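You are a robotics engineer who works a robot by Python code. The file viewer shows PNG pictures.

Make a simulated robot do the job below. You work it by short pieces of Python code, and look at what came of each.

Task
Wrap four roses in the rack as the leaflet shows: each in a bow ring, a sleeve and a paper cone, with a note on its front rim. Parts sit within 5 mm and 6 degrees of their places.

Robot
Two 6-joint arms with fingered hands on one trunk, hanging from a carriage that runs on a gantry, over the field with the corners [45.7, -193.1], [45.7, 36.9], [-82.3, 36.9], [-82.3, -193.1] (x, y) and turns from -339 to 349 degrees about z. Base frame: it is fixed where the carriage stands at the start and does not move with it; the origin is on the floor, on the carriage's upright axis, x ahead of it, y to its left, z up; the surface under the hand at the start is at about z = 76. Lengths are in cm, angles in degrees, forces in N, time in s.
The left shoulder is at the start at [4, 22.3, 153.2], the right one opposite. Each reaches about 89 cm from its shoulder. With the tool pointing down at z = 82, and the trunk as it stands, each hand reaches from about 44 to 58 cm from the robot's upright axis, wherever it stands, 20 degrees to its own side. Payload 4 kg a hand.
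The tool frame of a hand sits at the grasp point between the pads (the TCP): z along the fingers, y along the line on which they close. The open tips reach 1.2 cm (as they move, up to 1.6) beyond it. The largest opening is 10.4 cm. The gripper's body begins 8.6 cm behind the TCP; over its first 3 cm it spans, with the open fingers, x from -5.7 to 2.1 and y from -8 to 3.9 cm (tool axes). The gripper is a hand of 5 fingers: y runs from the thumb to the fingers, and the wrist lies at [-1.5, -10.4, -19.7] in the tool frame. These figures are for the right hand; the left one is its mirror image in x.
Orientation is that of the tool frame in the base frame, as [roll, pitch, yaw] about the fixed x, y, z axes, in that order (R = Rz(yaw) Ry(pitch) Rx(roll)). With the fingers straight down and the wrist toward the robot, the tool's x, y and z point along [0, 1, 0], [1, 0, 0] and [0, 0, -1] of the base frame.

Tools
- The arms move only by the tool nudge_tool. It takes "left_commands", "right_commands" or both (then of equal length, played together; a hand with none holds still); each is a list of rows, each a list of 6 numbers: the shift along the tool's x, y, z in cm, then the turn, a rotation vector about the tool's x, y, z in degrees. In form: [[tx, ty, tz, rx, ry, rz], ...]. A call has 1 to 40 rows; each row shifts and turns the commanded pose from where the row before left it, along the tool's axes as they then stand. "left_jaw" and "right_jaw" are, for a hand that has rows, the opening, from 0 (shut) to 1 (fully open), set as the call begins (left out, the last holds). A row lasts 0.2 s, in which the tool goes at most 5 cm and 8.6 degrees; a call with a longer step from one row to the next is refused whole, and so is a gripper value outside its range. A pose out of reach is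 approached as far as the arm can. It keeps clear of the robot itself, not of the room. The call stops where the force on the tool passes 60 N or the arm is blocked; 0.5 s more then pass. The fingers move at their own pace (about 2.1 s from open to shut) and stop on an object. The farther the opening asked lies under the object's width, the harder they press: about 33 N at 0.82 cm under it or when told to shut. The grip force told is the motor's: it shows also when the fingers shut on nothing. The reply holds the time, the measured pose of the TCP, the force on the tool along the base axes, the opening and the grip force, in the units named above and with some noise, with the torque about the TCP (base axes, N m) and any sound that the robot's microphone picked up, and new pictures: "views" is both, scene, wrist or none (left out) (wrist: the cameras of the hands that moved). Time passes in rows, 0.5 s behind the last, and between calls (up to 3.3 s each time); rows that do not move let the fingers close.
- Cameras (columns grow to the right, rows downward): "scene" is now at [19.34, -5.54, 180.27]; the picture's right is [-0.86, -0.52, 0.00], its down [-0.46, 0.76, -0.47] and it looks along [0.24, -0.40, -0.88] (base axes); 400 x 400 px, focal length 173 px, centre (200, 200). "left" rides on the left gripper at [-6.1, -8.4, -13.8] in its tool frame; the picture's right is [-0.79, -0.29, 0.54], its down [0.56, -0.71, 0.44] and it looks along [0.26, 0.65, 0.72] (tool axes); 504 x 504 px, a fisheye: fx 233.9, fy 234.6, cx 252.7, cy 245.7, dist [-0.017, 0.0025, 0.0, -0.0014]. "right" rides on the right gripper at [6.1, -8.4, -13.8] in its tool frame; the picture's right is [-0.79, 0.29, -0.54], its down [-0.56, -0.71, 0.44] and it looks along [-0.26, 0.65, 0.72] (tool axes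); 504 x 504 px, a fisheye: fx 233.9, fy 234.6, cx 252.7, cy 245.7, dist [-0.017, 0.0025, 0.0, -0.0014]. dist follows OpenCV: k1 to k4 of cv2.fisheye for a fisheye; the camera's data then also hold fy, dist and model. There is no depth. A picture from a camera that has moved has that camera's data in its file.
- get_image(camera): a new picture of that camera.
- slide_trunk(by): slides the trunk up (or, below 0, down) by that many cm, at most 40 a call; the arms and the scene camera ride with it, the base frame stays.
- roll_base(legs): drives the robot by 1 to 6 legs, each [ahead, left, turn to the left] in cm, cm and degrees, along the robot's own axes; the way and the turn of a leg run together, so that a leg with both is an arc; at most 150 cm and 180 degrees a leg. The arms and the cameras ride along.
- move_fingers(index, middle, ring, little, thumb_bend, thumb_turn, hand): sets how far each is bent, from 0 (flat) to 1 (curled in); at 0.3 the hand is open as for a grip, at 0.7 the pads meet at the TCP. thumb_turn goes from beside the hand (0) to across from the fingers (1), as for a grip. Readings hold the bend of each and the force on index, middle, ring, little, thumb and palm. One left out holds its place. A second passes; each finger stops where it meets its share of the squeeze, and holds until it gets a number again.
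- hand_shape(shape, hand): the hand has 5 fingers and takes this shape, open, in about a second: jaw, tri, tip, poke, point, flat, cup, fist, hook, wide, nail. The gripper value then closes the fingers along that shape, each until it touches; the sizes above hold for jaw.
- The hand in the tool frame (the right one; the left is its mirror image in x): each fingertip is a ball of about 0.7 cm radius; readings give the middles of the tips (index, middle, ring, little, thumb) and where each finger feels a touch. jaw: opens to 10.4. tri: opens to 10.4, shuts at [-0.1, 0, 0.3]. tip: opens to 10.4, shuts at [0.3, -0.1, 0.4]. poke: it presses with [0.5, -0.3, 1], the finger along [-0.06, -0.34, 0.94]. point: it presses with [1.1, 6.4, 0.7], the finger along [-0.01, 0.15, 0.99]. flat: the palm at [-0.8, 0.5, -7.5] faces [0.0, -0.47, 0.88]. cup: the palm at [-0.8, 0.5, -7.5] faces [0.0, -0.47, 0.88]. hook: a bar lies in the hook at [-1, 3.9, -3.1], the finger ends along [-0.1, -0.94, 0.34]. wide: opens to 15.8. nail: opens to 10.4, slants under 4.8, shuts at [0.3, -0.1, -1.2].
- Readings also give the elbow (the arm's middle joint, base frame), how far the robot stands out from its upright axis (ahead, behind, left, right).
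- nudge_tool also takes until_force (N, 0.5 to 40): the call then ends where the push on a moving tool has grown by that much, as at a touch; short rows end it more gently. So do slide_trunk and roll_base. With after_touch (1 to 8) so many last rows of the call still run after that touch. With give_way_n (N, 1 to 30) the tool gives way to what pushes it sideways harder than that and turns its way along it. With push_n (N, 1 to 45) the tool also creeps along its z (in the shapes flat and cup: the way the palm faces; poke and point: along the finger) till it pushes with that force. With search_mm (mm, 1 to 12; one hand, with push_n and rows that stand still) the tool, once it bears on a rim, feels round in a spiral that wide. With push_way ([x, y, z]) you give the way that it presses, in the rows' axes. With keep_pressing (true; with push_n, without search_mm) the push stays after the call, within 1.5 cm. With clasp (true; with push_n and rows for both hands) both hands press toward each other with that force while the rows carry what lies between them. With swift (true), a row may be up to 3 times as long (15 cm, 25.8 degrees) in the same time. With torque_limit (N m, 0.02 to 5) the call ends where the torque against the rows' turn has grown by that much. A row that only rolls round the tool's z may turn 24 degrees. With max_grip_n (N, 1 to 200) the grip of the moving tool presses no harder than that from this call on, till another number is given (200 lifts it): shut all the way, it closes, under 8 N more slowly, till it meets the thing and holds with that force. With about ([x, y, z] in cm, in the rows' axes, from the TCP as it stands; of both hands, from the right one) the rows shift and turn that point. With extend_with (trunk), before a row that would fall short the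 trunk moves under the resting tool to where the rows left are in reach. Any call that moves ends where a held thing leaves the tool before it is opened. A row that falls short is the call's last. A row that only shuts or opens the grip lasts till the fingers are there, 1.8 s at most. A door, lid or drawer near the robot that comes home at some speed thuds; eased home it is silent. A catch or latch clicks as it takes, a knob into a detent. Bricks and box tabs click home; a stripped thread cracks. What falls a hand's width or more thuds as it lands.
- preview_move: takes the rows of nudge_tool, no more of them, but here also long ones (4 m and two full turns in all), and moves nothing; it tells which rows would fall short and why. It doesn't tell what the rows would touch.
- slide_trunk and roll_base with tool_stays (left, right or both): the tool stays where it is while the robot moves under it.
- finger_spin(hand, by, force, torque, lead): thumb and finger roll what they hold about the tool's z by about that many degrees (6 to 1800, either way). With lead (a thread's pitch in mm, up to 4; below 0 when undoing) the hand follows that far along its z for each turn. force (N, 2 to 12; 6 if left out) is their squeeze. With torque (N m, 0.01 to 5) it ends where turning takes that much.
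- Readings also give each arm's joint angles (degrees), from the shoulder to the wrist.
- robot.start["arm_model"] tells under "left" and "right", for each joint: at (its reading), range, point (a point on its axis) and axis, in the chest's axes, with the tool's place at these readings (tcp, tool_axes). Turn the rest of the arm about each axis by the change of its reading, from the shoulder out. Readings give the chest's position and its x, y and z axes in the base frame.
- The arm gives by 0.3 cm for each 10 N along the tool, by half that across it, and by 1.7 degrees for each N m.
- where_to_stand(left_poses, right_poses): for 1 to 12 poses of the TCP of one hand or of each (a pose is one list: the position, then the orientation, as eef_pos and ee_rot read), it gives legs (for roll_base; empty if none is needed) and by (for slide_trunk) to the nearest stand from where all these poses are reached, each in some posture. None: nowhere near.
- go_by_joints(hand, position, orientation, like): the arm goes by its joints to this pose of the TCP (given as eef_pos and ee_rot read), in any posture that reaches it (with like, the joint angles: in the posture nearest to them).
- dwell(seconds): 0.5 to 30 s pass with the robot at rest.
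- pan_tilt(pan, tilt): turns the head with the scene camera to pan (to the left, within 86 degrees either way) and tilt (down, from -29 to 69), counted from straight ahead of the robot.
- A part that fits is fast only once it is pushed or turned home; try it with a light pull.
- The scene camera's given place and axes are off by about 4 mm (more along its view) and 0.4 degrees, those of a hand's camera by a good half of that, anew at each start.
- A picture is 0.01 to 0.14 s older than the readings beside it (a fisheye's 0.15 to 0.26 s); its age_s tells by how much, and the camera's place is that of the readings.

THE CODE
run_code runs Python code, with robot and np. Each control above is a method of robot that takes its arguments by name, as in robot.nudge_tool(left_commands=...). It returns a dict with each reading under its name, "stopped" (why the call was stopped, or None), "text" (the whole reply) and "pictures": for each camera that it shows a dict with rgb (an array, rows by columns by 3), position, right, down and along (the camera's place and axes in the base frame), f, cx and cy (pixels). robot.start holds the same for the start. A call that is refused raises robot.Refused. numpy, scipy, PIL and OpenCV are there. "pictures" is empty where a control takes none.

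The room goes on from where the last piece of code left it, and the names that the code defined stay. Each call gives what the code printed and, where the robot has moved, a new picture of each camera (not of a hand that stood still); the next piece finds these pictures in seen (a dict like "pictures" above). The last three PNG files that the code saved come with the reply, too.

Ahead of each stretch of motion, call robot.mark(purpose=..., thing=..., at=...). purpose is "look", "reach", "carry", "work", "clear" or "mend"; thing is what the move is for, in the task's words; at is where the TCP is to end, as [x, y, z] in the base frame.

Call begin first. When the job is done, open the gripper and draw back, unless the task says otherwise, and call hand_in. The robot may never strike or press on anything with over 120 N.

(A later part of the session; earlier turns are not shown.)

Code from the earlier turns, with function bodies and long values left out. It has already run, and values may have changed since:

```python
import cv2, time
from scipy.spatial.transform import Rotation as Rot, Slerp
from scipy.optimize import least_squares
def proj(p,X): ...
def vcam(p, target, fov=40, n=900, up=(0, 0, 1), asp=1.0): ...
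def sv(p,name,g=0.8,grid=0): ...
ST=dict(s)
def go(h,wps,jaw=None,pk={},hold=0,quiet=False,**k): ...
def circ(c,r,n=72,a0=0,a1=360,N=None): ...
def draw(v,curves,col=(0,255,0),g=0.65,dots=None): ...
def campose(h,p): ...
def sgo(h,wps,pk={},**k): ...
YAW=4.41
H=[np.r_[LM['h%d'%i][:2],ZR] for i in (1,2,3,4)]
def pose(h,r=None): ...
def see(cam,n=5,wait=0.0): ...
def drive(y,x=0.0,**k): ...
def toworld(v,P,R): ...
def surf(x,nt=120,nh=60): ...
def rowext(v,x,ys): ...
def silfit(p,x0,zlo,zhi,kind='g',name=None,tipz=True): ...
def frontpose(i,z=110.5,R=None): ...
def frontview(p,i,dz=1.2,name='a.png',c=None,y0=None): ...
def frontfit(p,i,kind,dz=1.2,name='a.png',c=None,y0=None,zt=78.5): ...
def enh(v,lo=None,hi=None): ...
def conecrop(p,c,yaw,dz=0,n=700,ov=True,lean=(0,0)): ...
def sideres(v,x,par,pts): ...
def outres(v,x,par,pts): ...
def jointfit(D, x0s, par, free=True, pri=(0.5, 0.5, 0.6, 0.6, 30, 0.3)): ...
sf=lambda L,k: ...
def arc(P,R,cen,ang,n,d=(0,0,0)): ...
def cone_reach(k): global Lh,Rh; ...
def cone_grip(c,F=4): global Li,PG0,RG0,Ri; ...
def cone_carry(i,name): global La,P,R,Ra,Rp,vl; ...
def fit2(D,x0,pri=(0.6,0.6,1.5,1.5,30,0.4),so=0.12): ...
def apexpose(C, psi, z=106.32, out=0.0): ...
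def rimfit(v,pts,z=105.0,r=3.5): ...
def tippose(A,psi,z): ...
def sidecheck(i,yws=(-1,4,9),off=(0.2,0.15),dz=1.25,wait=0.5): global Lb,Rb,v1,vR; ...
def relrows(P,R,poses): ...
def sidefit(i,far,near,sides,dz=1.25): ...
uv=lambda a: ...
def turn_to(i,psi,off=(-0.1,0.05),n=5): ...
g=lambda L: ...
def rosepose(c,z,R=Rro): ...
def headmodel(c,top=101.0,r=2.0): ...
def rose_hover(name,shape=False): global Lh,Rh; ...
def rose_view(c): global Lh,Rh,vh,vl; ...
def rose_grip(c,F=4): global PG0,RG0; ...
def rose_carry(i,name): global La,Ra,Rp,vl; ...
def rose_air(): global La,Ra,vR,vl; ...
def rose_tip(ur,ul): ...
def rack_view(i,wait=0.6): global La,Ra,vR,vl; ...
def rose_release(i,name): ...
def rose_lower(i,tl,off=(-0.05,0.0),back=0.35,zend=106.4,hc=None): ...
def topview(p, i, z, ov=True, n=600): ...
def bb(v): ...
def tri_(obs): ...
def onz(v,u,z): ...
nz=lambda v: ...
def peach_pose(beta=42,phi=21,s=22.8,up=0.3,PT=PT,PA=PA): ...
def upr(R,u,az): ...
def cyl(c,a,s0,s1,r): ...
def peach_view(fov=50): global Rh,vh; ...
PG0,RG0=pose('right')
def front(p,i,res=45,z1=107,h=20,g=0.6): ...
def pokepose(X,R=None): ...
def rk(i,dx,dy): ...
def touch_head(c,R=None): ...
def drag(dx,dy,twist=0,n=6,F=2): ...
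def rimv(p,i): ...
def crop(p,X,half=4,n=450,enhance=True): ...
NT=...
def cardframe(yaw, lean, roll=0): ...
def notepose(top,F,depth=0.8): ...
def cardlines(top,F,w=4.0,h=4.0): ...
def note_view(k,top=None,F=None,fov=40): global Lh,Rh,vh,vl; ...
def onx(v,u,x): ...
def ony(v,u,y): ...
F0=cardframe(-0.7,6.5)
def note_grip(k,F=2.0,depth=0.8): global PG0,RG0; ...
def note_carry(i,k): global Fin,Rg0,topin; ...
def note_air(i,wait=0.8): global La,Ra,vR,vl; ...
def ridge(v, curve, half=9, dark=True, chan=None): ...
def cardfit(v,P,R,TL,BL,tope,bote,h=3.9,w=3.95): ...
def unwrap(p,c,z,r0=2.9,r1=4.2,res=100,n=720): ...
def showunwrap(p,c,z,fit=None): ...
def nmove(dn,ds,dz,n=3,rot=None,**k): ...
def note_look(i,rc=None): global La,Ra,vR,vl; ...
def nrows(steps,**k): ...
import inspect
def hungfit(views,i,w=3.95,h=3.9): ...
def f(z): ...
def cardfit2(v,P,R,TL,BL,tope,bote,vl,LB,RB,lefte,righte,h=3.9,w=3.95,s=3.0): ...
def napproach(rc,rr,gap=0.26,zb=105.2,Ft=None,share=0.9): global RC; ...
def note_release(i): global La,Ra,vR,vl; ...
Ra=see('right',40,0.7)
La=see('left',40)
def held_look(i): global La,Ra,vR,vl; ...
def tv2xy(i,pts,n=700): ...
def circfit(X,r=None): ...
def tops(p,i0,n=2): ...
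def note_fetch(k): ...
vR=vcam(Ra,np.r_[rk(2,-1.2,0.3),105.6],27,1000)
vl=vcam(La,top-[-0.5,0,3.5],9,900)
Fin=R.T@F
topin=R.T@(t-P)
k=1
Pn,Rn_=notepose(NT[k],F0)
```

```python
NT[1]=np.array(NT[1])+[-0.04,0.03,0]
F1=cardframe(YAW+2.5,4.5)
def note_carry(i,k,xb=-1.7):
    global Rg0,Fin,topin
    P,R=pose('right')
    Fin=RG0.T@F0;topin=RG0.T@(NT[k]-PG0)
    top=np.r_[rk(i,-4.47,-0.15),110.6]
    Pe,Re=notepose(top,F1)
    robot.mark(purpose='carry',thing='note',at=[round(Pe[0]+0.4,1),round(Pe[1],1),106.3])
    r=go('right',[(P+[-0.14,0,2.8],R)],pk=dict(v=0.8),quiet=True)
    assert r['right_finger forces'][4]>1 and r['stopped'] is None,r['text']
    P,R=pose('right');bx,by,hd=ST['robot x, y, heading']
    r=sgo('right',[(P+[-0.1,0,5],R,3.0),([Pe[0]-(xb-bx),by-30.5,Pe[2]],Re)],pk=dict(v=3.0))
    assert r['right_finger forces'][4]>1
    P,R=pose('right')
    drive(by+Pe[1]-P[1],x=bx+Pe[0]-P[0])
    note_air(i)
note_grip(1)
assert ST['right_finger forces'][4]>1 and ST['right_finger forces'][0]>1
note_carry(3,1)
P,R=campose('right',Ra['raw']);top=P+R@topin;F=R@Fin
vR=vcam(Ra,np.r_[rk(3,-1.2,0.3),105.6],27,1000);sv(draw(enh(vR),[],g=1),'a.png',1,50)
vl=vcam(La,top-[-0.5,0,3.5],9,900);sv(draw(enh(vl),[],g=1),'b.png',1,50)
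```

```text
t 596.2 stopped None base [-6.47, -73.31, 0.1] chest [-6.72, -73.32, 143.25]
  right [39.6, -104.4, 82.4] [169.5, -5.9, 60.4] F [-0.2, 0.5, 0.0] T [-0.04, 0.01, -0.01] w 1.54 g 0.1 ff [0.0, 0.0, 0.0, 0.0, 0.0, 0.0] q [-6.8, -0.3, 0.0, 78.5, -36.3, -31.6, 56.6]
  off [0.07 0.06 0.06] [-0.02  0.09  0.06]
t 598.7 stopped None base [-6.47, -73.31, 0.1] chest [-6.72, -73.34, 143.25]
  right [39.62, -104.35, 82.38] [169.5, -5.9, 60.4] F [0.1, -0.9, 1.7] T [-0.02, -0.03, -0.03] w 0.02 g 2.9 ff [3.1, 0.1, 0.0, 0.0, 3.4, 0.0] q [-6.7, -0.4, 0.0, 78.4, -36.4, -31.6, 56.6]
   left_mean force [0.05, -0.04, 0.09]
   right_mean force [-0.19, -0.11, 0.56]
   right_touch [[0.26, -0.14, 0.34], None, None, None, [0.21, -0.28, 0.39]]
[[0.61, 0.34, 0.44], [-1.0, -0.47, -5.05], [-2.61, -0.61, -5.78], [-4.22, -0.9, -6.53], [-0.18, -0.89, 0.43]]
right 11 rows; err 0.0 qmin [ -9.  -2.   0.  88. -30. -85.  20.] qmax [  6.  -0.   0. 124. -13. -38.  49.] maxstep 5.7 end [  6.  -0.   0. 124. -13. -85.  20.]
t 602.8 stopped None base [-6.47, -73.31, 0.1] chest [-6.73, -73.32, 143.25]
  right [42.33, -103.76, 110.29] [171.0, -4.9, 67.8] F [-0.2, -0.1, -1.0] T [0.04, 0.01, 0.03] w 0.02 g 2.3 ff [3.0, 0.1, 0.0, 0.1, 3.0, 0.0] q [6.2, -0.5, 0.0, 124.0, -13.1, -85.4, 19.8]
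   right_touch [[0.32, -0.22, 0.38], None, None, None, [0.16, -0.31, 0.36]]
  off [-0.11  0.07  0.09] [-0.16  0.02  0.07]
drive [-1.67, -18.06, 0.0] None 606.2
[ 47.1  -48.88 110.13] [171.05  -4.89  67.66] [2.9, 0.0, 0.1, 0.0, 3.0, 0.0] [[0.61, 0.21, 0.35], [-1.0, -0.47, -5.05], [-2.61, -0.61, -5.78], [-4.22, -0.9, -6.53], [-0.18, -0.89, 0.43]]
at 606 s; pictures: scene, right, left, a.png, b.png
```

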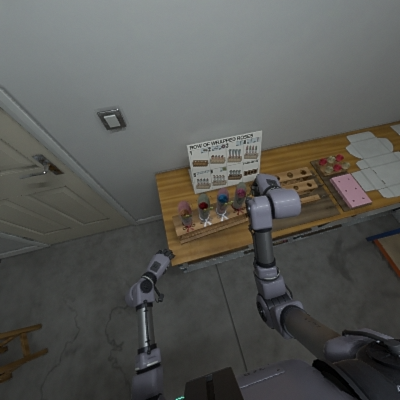

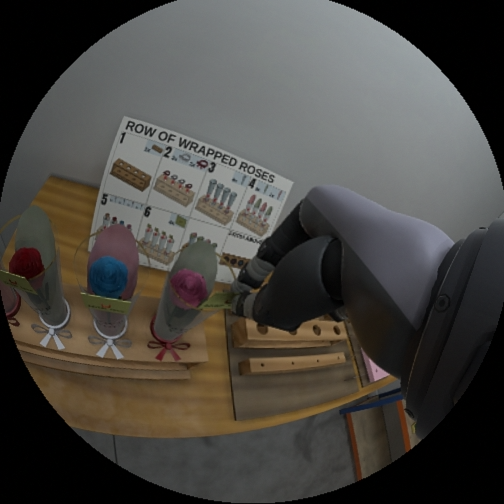

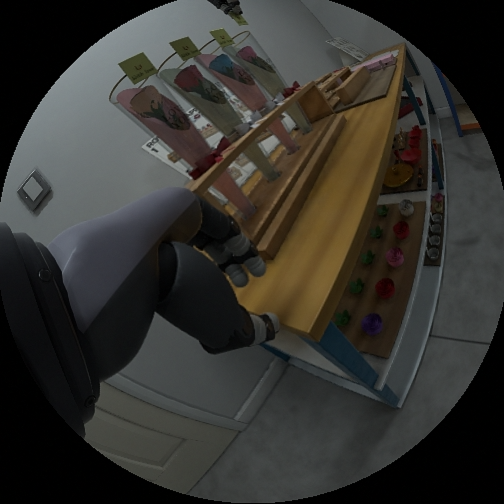

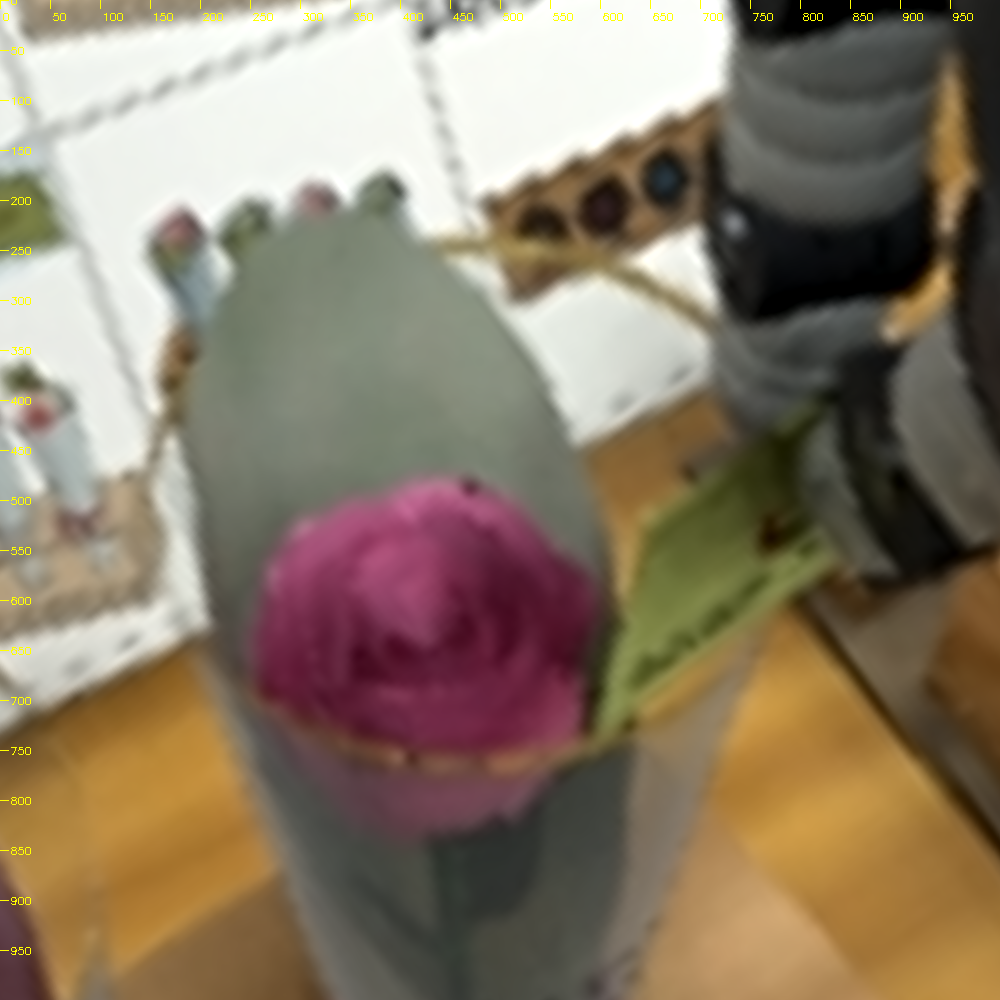

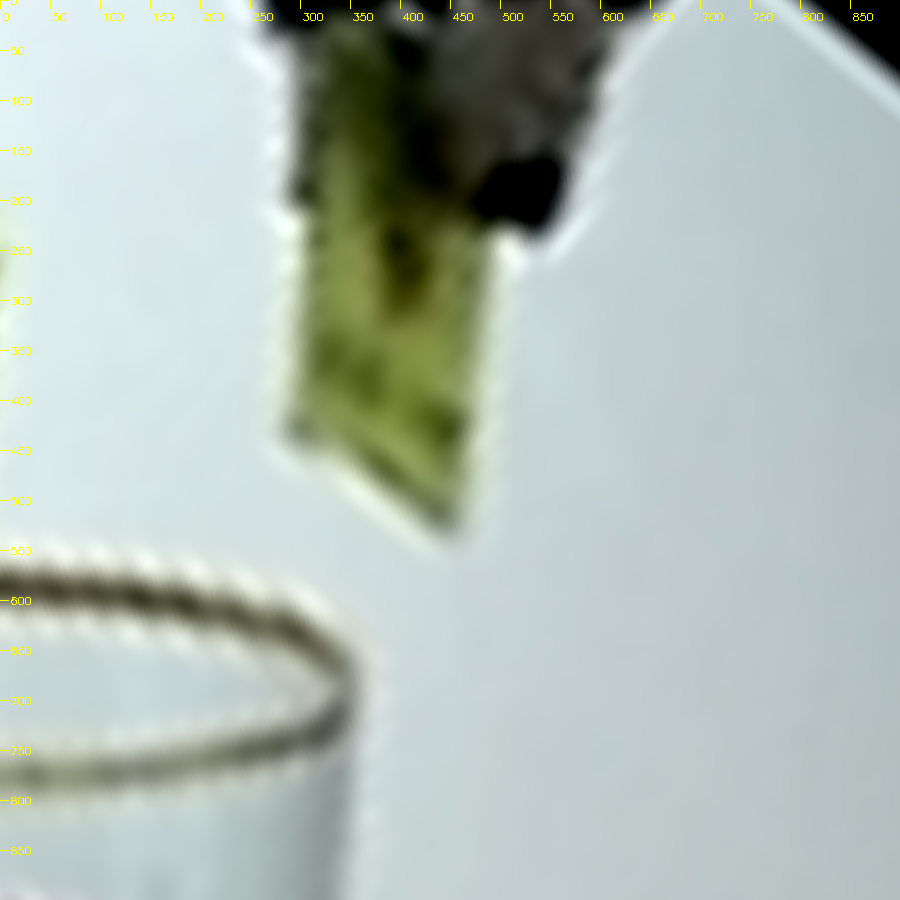

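```python
src=inspect.getsource(cardfit2).replace("np.array([0.3,-0.1,0.37])","np.array([0.23,-0.29,0.4])");exec(src)
t,F=cardfit2(vR,P,R,(645,517),(592,745),[(720,463),(780,422)],[(660,696),(750,632),(835,572)],vl,(285,423),(454,542),[(305,240),(297,350)],[(492,250),(470,420)])
rp=[(440,245),(500,245),(560,253),(620,272),(700,318),(165,420),(150,460),(280,715),(340,745),(410,761),(490,764),(570,750),(640,725),(700,690)]
c,sd=rimfit(vR,rp,z=104.9);print(c,sd,H[3])
sv(draw(enh(vR),cardlines(t,F,3.95,3.9)+[circ(np.r_[c[:2],104.9],c[2])],g=1),'a.png',1,50)
ims=[]
for j in (2,3):
    im=topview(Ra,j,104.9,ov=False,n=700);im=np.clip((im-im.mean())*1.5+128,0,255).astype(np.uint8).copy();cv2.circle(im,(350,350),int(3.58*70),(0,255,0),1);ims.append(im)
sv(np.hstack(ims),'b.png',1,50)
```

```text
card shift [ -0.11   0.25  -0.02   0.67  -0.99  -0.06 -78.2    6.41] res [-0.2 -0.8 -0.4 -0.1  0.2  0.6 -0.2  0.   0.   0.5  0.3  0.8 -0.2 -0.4  0.2  1.2 -0.1  0.  -0.4  0.6 -0.1  0.2 -0.3 -0. ] 
top [ 46.89 -48.44 110.4 ] bottom [ 47.26 -48.37 106.52] yaw,lean,roll [6.59 5.58 0.48]
[ 51.26 -47.72   3.55] 0.011041849087176012 [ 51.64 -47.76  87.98]
at 606 s; pictures: a.png, b.png
```

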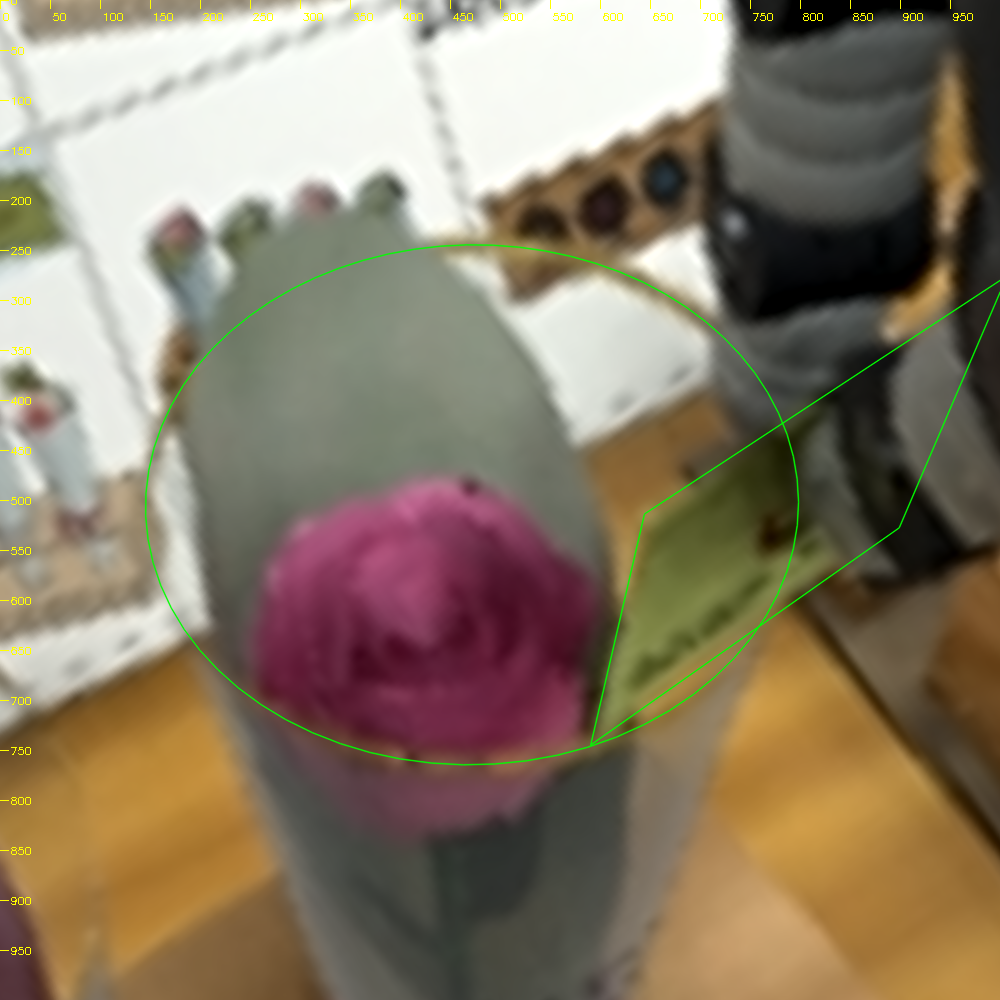

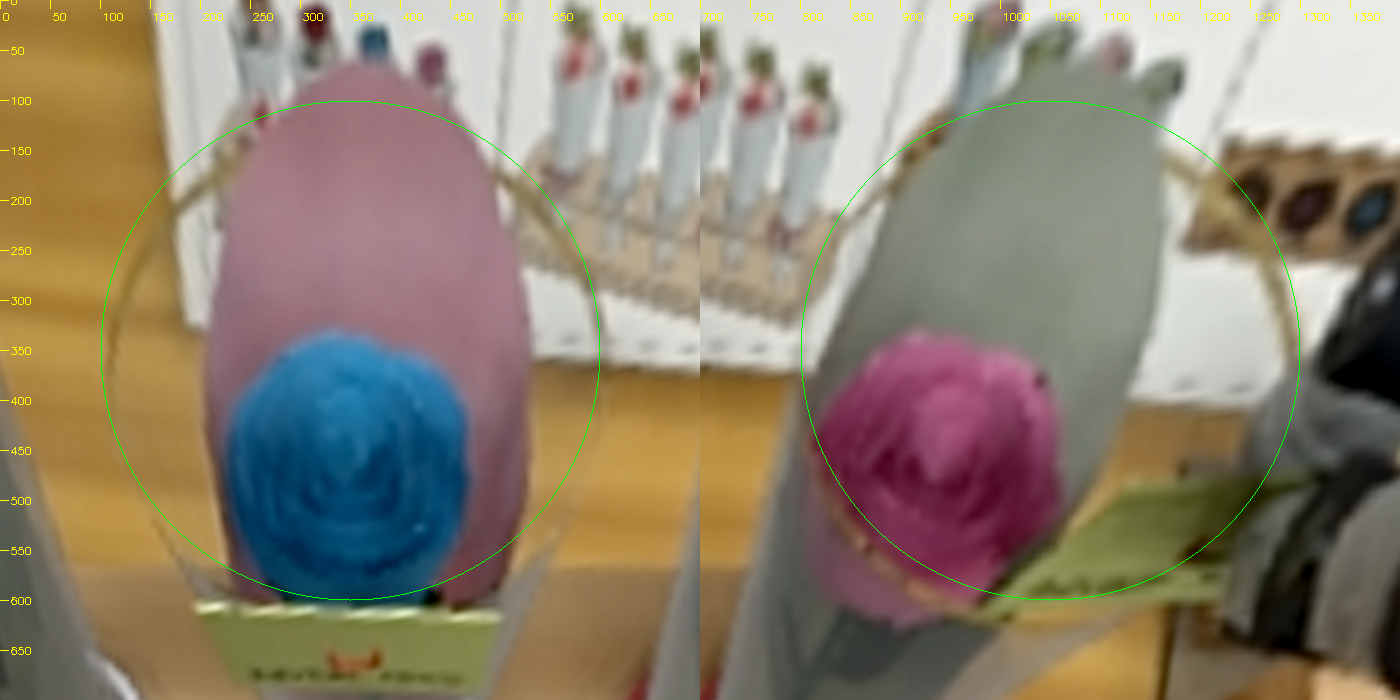

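```python
Fin=R.T@F;topin=R.T@(t-P)
r=napproach(c,3.56,gap=0.24,zb=105.25,Ft=cardframe(YAW+2.0,4.8),share=1.0)
note_look(3,RC)
```

```text
target [ 47.47 -48.01 105.25] d [ 0.24  0.38 -1.26] rot [-0.56  0.72 -0.22]
t 608.1 stopped None base [-1.67, -18.02, 0.0] chest [-1.74, -18.13, 143.09]
  right [47.37, -48.42, 108.79] [171.5, -4.3, 67.7] F [-0.2, 0.4, -0.1] T [0.0, 0.01, 0.01] w 0.02 g 1.7 ff [3.0, 0.0, 0.0, 0.1, 3.0, 0.0] q [5.7, -1.8, 0.0, 121.8, -14.4, -83.2, 19.4]
   right_touch [[0.27, -0.21, 0.46], None, None, None, [0.17, -0.35, 0.45]]
card bottom [ 47.54 -48.01 105.37] front of nominal rim [ 48.1  -48.03] [3.0, 0.0, 0.0, 0.1, 3.0, 0.0]
at 608 s; pictures: scene, right, a.png, b.png
```

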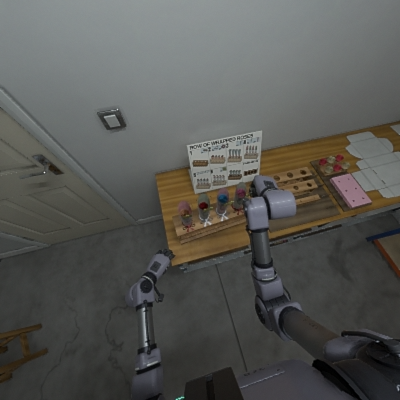

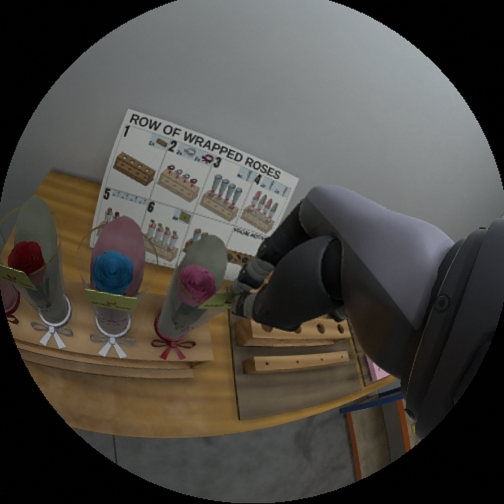

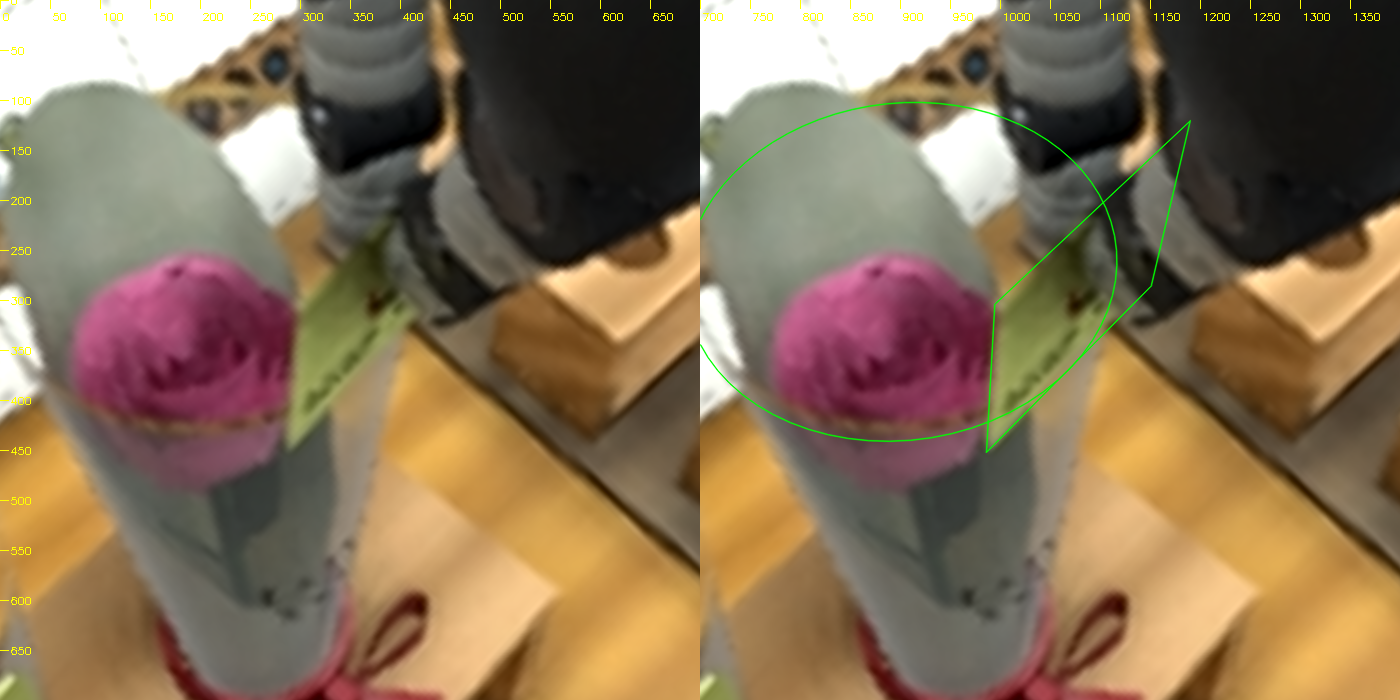

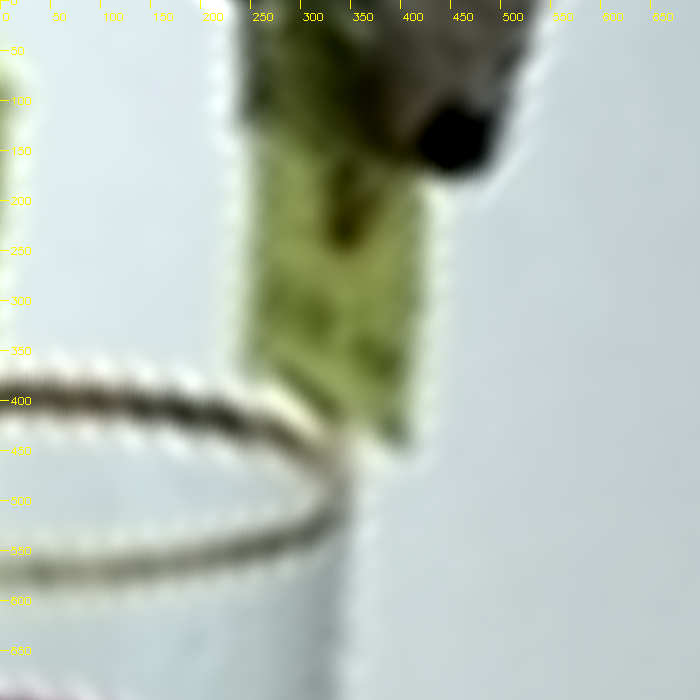

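```python
Ra=see('right',40,0.3);La=see('left',50)
X=np.r_[rk(3,-3.7,0),105.2]
vR=vcam(Ra,X+[0.5,0.6,0],16,900);vl=vcam(La,X+[2.5,0,0],11,900)
sv(draw(enh(vR),[],g=1),'a.png',1,50);sv(draw(enh(vl),[],g=1),'b.png',1,50)
```

```text
at 608 s; pictures: a.png, b.png
```

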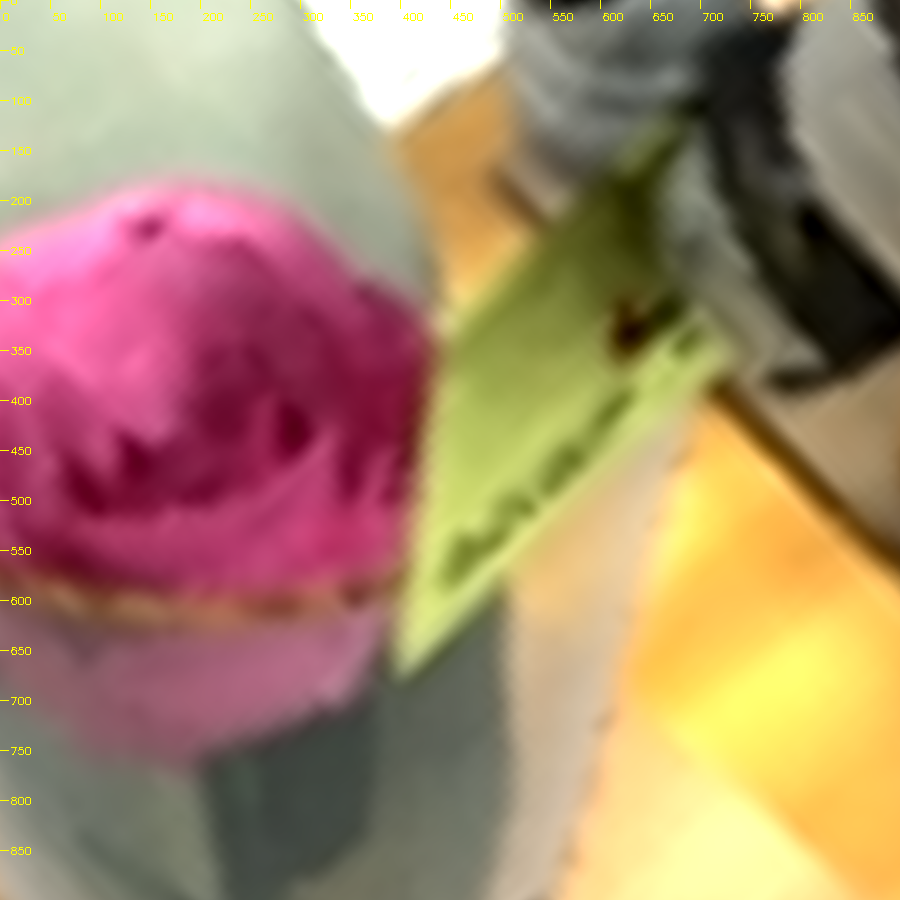

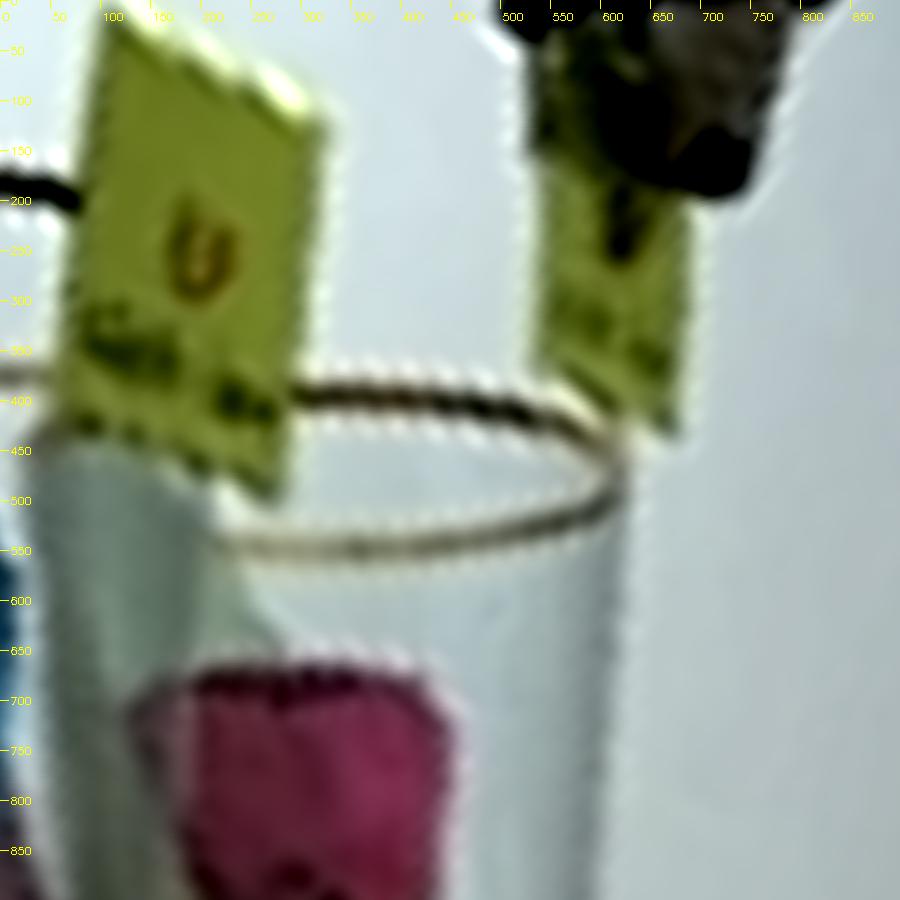

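```python
def jointfit(i,Rr,Rc,Re,Lr,Lc,Le,h=3.9,w=3.95):
    P,R=campose('right',Ra['raw']);F_=R@Fin;t_=P+R@topin
    th=np.linspace(0,2*np.pi,1500)
    def ed(a,b,L,sg):
        n_=np.array([b[1]-a[1],a[0]-b[0]]);n_/=np.linalg.norm(n_);return [(np.array(q)-a)@n_/sg for q in L]
    def rimres(v,c,r,pts,off,sg):
        q=proj(v,np.c_[c[0]+r*np.cos(th),c[1]+r*np.sin(th),np.full_like(th,c[2])])+off;o=[]
        for p in pts:
            j=np.argmin(np.linalg.norm(q[:-1]-p,axis=1));o+=ed(q[j],q[j+1],[p],sg)
        return o
    def un(z): return t_+z[:3],Rot.from_rotvec(np.radians(z[3:6])).as_matrix()@F_,np.r_[RC,104.9]+z[6:9],3.57+z[9],z[10:12]
    def f(z):
        t,F,c,r,off=un(z);o=[]
        for v,rp,cs,es,of,sg in ((vR,Rr,Rc,Re,0,4),(vl,Lr,Lc,Le,off,4)):
            q=proj(v,cardlines(t,F,w,h)[0])+of
            for k,p in cs.items():o+=list((q[k]-p)/(1.6*sg))
            for k,L in es.items():o+=ed(q[k],q[k+1],L,sg)
            o+=rimres(v,c,r,rp,of,sg)
        return np.r_[o,z[:3]/0.2,z[3:6]/2,z[6:9]/0.2,z[9]/0.03]
    o=least_squares(f,np.zeros(12));t,F,c,r,off=un(o.x);b=t-h*F[:,2];d=b-c
    print('z',o.x,'maxres',np.abs(o.fun).max().round(1));print('g',-(d[:2]@uv(YAW))-r,'lat',d[:2]@uv(YAW+90),'dz',d[2],'ylr',np.degrees([np.arctan2(F[1,0],F[0,0]),np.arcsin(F[2,0]),np.arcsin(F[2,1])]))
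jointfit(3,[(0,580),(60,598),(130,610),(200,613),(280,607),(350,594),(400,578)],{0:(445,340),3:(393,688)},{0:[(540,245),(620,160),(680,100)],2:[(480,598),(560,522),(650,437),(720,372)]},
 [(310,395),(400,398),(480,407),(550,423),(595,447),(618,480),(600,510),(550,526),(450,545),(350,550),(240,545)],{3:(530,362),2:(680,440)},{3:[(537,220),(533,300)],1:[(697,230),(688,340)]})
```

```text
z [ -0.03   0.05   0.03  -0.75  -0.87   0.48   0.11  -0.11   0.11  -0.01 -55.98   5.84] maxres 2.5
g 0.2574767119876942 lat 0.10985910250017554 dz 0.3863903552047958 ylr [ 7.15  5.7  -0.74]
at 608 s; pictures: none, as the robot has not moved
```

```python
r=nrows([(0.06,-0.05,-0.22),(0.03,-0.04,-0.22)]+[(0.02,0,-0.22)]*3,until_force=1.5)
note_look(3,RC)
```

```text
t 609.4 stopped None base [-1.66, -18.02, 0.0] chest [-1.73, -18.12, 143.09]
  right [47.62, -48.56, 107.78] [171.5, -4.3, 67.7] F [-1.1, 0.0, 1.3] T [0.0, -0.01, -0.01] w 0.02 g 2.0 ff [3.0, 0.0, 0.0, 0.0, 3.1, 0.0] q [4.9, -1.4, 0.0, 120.4, -14.1, -81.2, 20.1]
   right_touch [[0.28, -0.13, 0.46], None, None, None, [0.18, -0.22, 0.35]]
card bottom [ 47.68 -48.13 104.4 ] front of nominal rim [ 48.1  -48.03] [3.0, 0.0, 0.0, 0.0, 3.1, 0.0]
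at 609 s; pictures: scene, right, a.png, b.png
```

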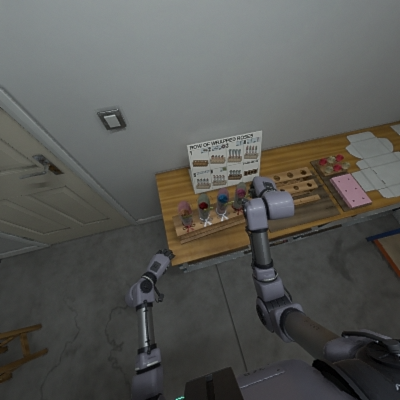

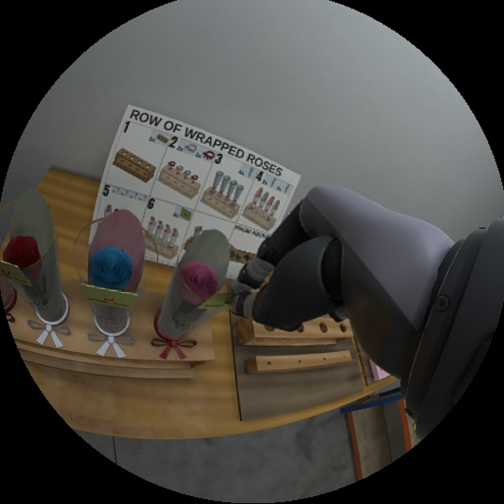

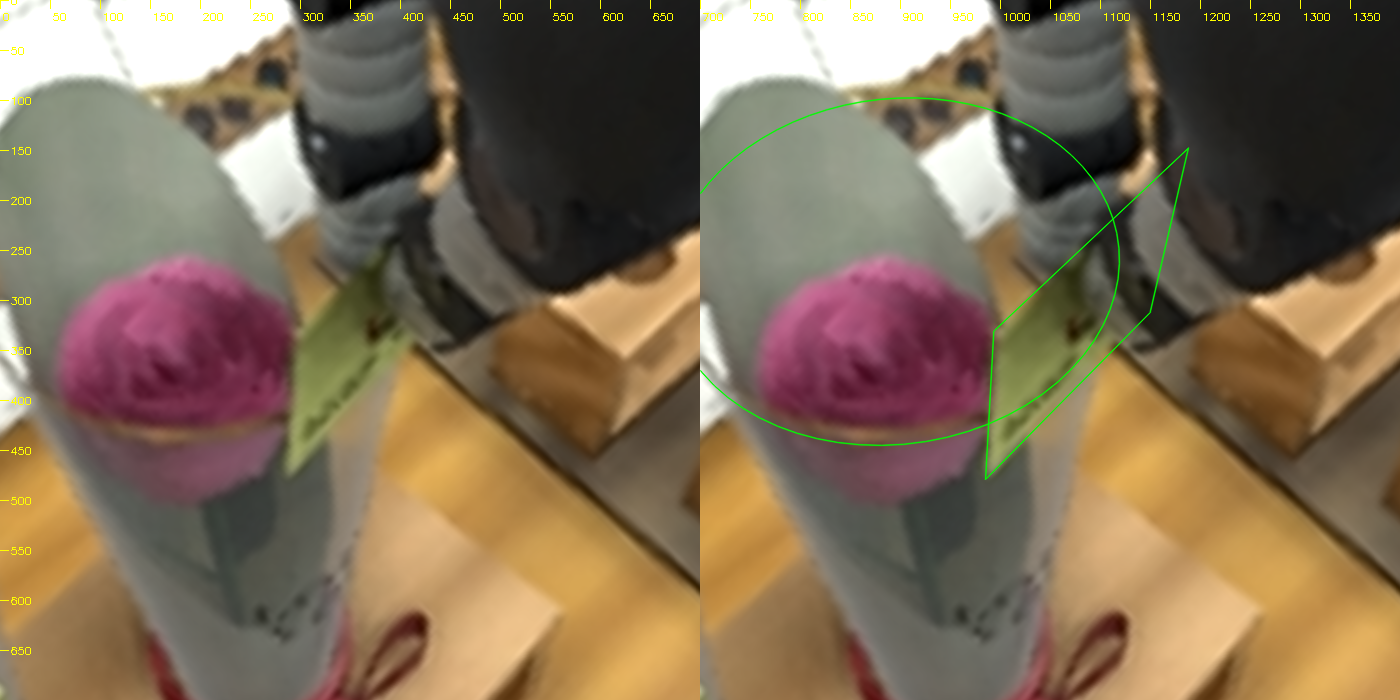

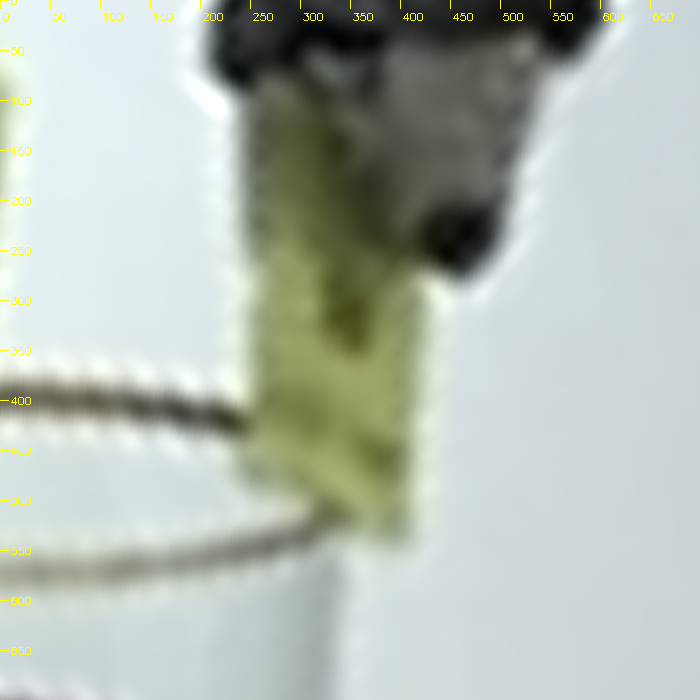

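```python
r=nrows([(0.075,0,-0.3)]*3+[(0.008,0,-0.08)]*8,until_force=1.3,)
P,R=campose('right',see('right',5,0.5)['raw']);print(P+R@topin)
held_look(3)
```

```text
t 612.0 stopped None base [-1.67, -18.02, 0.0] chest [-1.73, -18.12, 143.09]
  right [47.93, -48.53, 106.32] [171.5, -4.3, 67.7] F [0.2, -0.2, 0.2] T [0.03, 0.02, 0.03] w 0.02 g 2.4 ff [3.2, 0.0, 0.0, 0.0, 3.2, 0.0] q [4.1, -1.5, 0.0, 118.2, -14.3, -78.2, 20.8]
   right_touch [[0.28, -0.1, 0.38], None, None, None, [0.24, -0.28, 0.43]]
[ 47.69 -48.11 106.72]
at 612 s; pictures: scene, right, b.png, a.png
```

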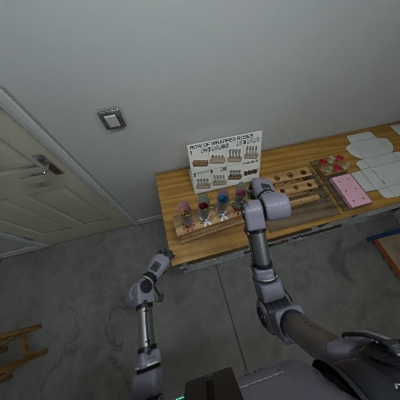

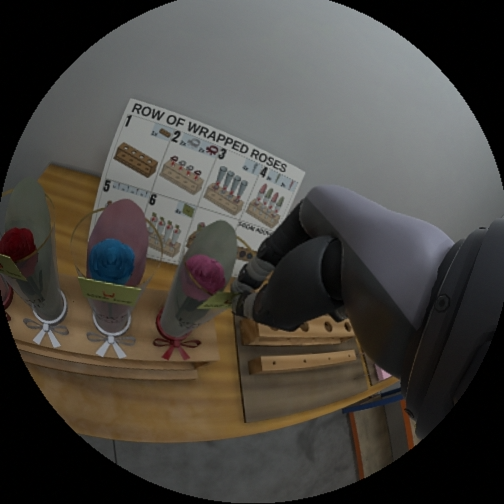

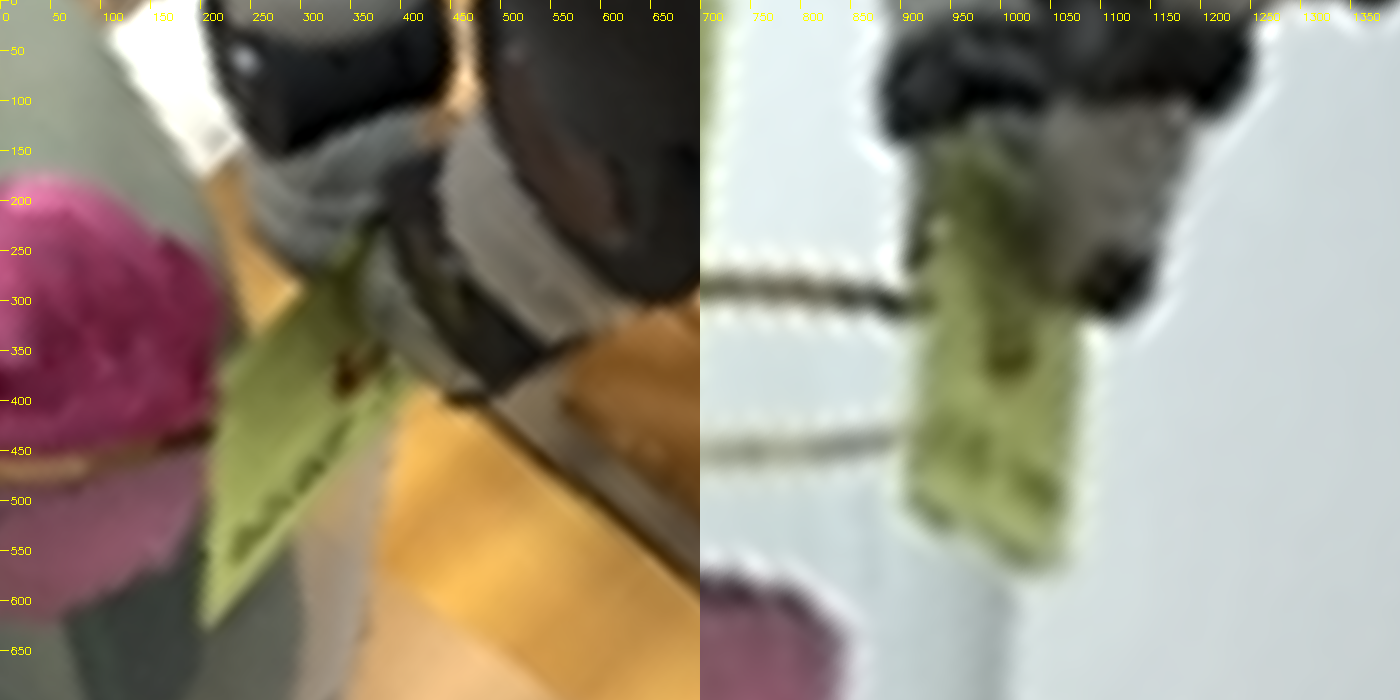

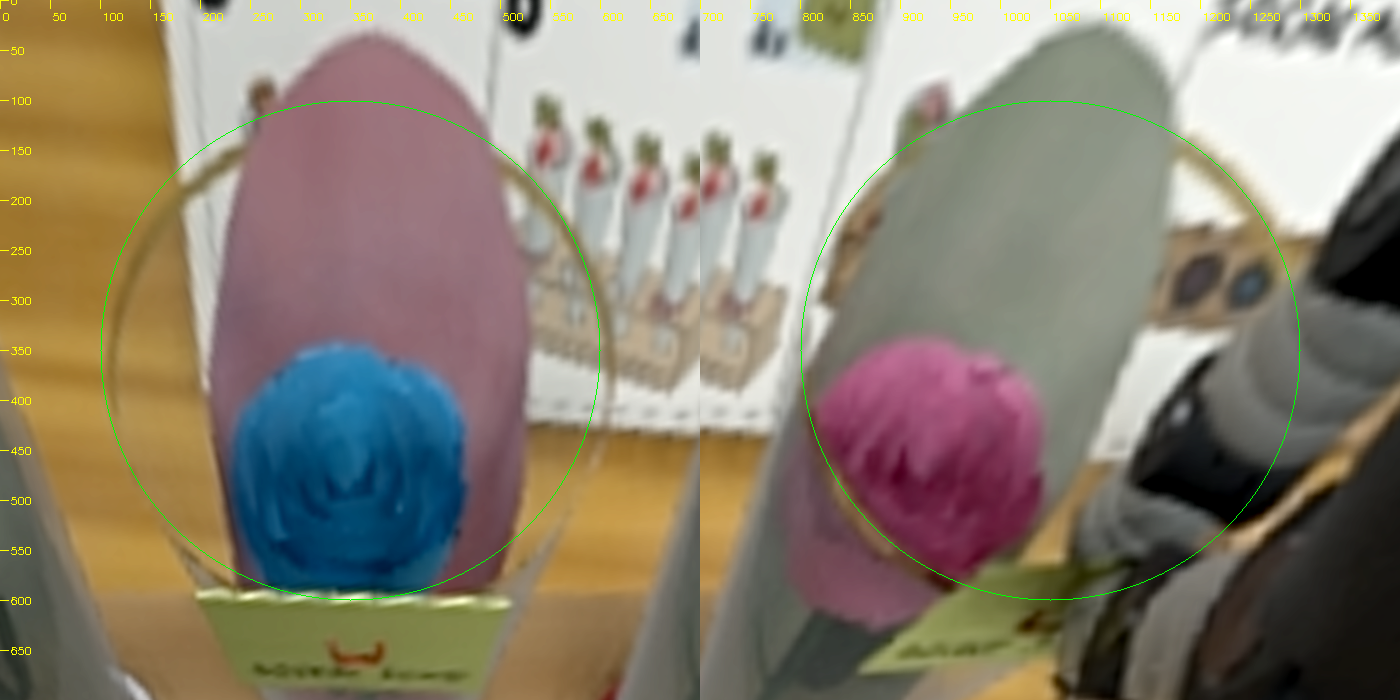

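```python
t,F=hungfit([(vR,{0:(220,378),3:(205,634)},{0:[(300,293),(370,218)],2:[(280,546),(350,460),(420,385)]},3,False),(vl,{2:(362,582),3:(200,508)},{3:[(212,380),(230,220)],1:[(388,340),(375,470)]},6,True)],3)
c4=circfit(tv2xy(3,[(105,420),(135,490),(170,537),(215,572),(470,143),(520,175),(565,225),(150,215),(125,270)]));print(c4,H[3])
c3=circfit(tv2xy(2,[(111,370),(125,280),(160,212),(240,152),(500,160),(560,210),(600,280),(612,380)]));print(c3,H[2])
P,R=campose('right',Ra['raw']);tm=P+R@topin;print('model top',tm)
for tt in (t,tm):
    m=tt-1.9*F[:,2];d=m[:2]-c4[0][:2];print(d@uv(YAW),d@uv(YAW+90))
```

```text
top [ 47.65 -48.09 106.79] mid [ 47.83 -48.05 104.9 ] yaw lean roll [7.88 5.51 0.22] sd [0.06 0.05 0.1  0.48 0.3  0.47] res [-0.1 -0.9  0.1 -0.5 -1.3 -0.1  0.5  0.4 -1.3 -0.5 -0.   0.1  2.  -0.8  2.   1.5  0.8  0.5]
(array([ 51.43, -47.84,   3.6 ]), np.float64(0.029044738774045866)) [ 51.64 -47.76  87.98]
(array([ 50.7 , -38.97,   3.6 ]), np.float64(0.031782978615859776)) [ 50.96 -38.78  87.98]
model top [ 47.69 -48.11 106.72]
-3.6011968674865074 0.059647191103917224
-3.5681814113116452 0.03700432471756657
at 612 s; pictures: none, as the robot has not moved
```

```python
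note_release(3)
```

```text
1.66 [0.0, 0.1, 0.1, 0.0, 0.0, 0.0]
t 615.8 stopped None base [-1.66, -18.02, 0.0] chest [-1.73, -18.12, 143.09]
  right [47.79, -48.55, 110.92] [171.5, -4.3, 67.7] F [0.3, -0.2, -1.1] T [-0.01, -0.04, 0.02] w 1.68 g 0.1 ff [0.1, 0.0, 0.1, 0.0, 0.1, 0.0] q [8.3, -1.8, 0.0, 123.2, -14.3, -87.1, 18.5]
  off [ 0.01 -0.03 -0.04] [ 0.01 -0.09 -0.03]
at 616 s; pictures: scene, right, b.png, a.png
```

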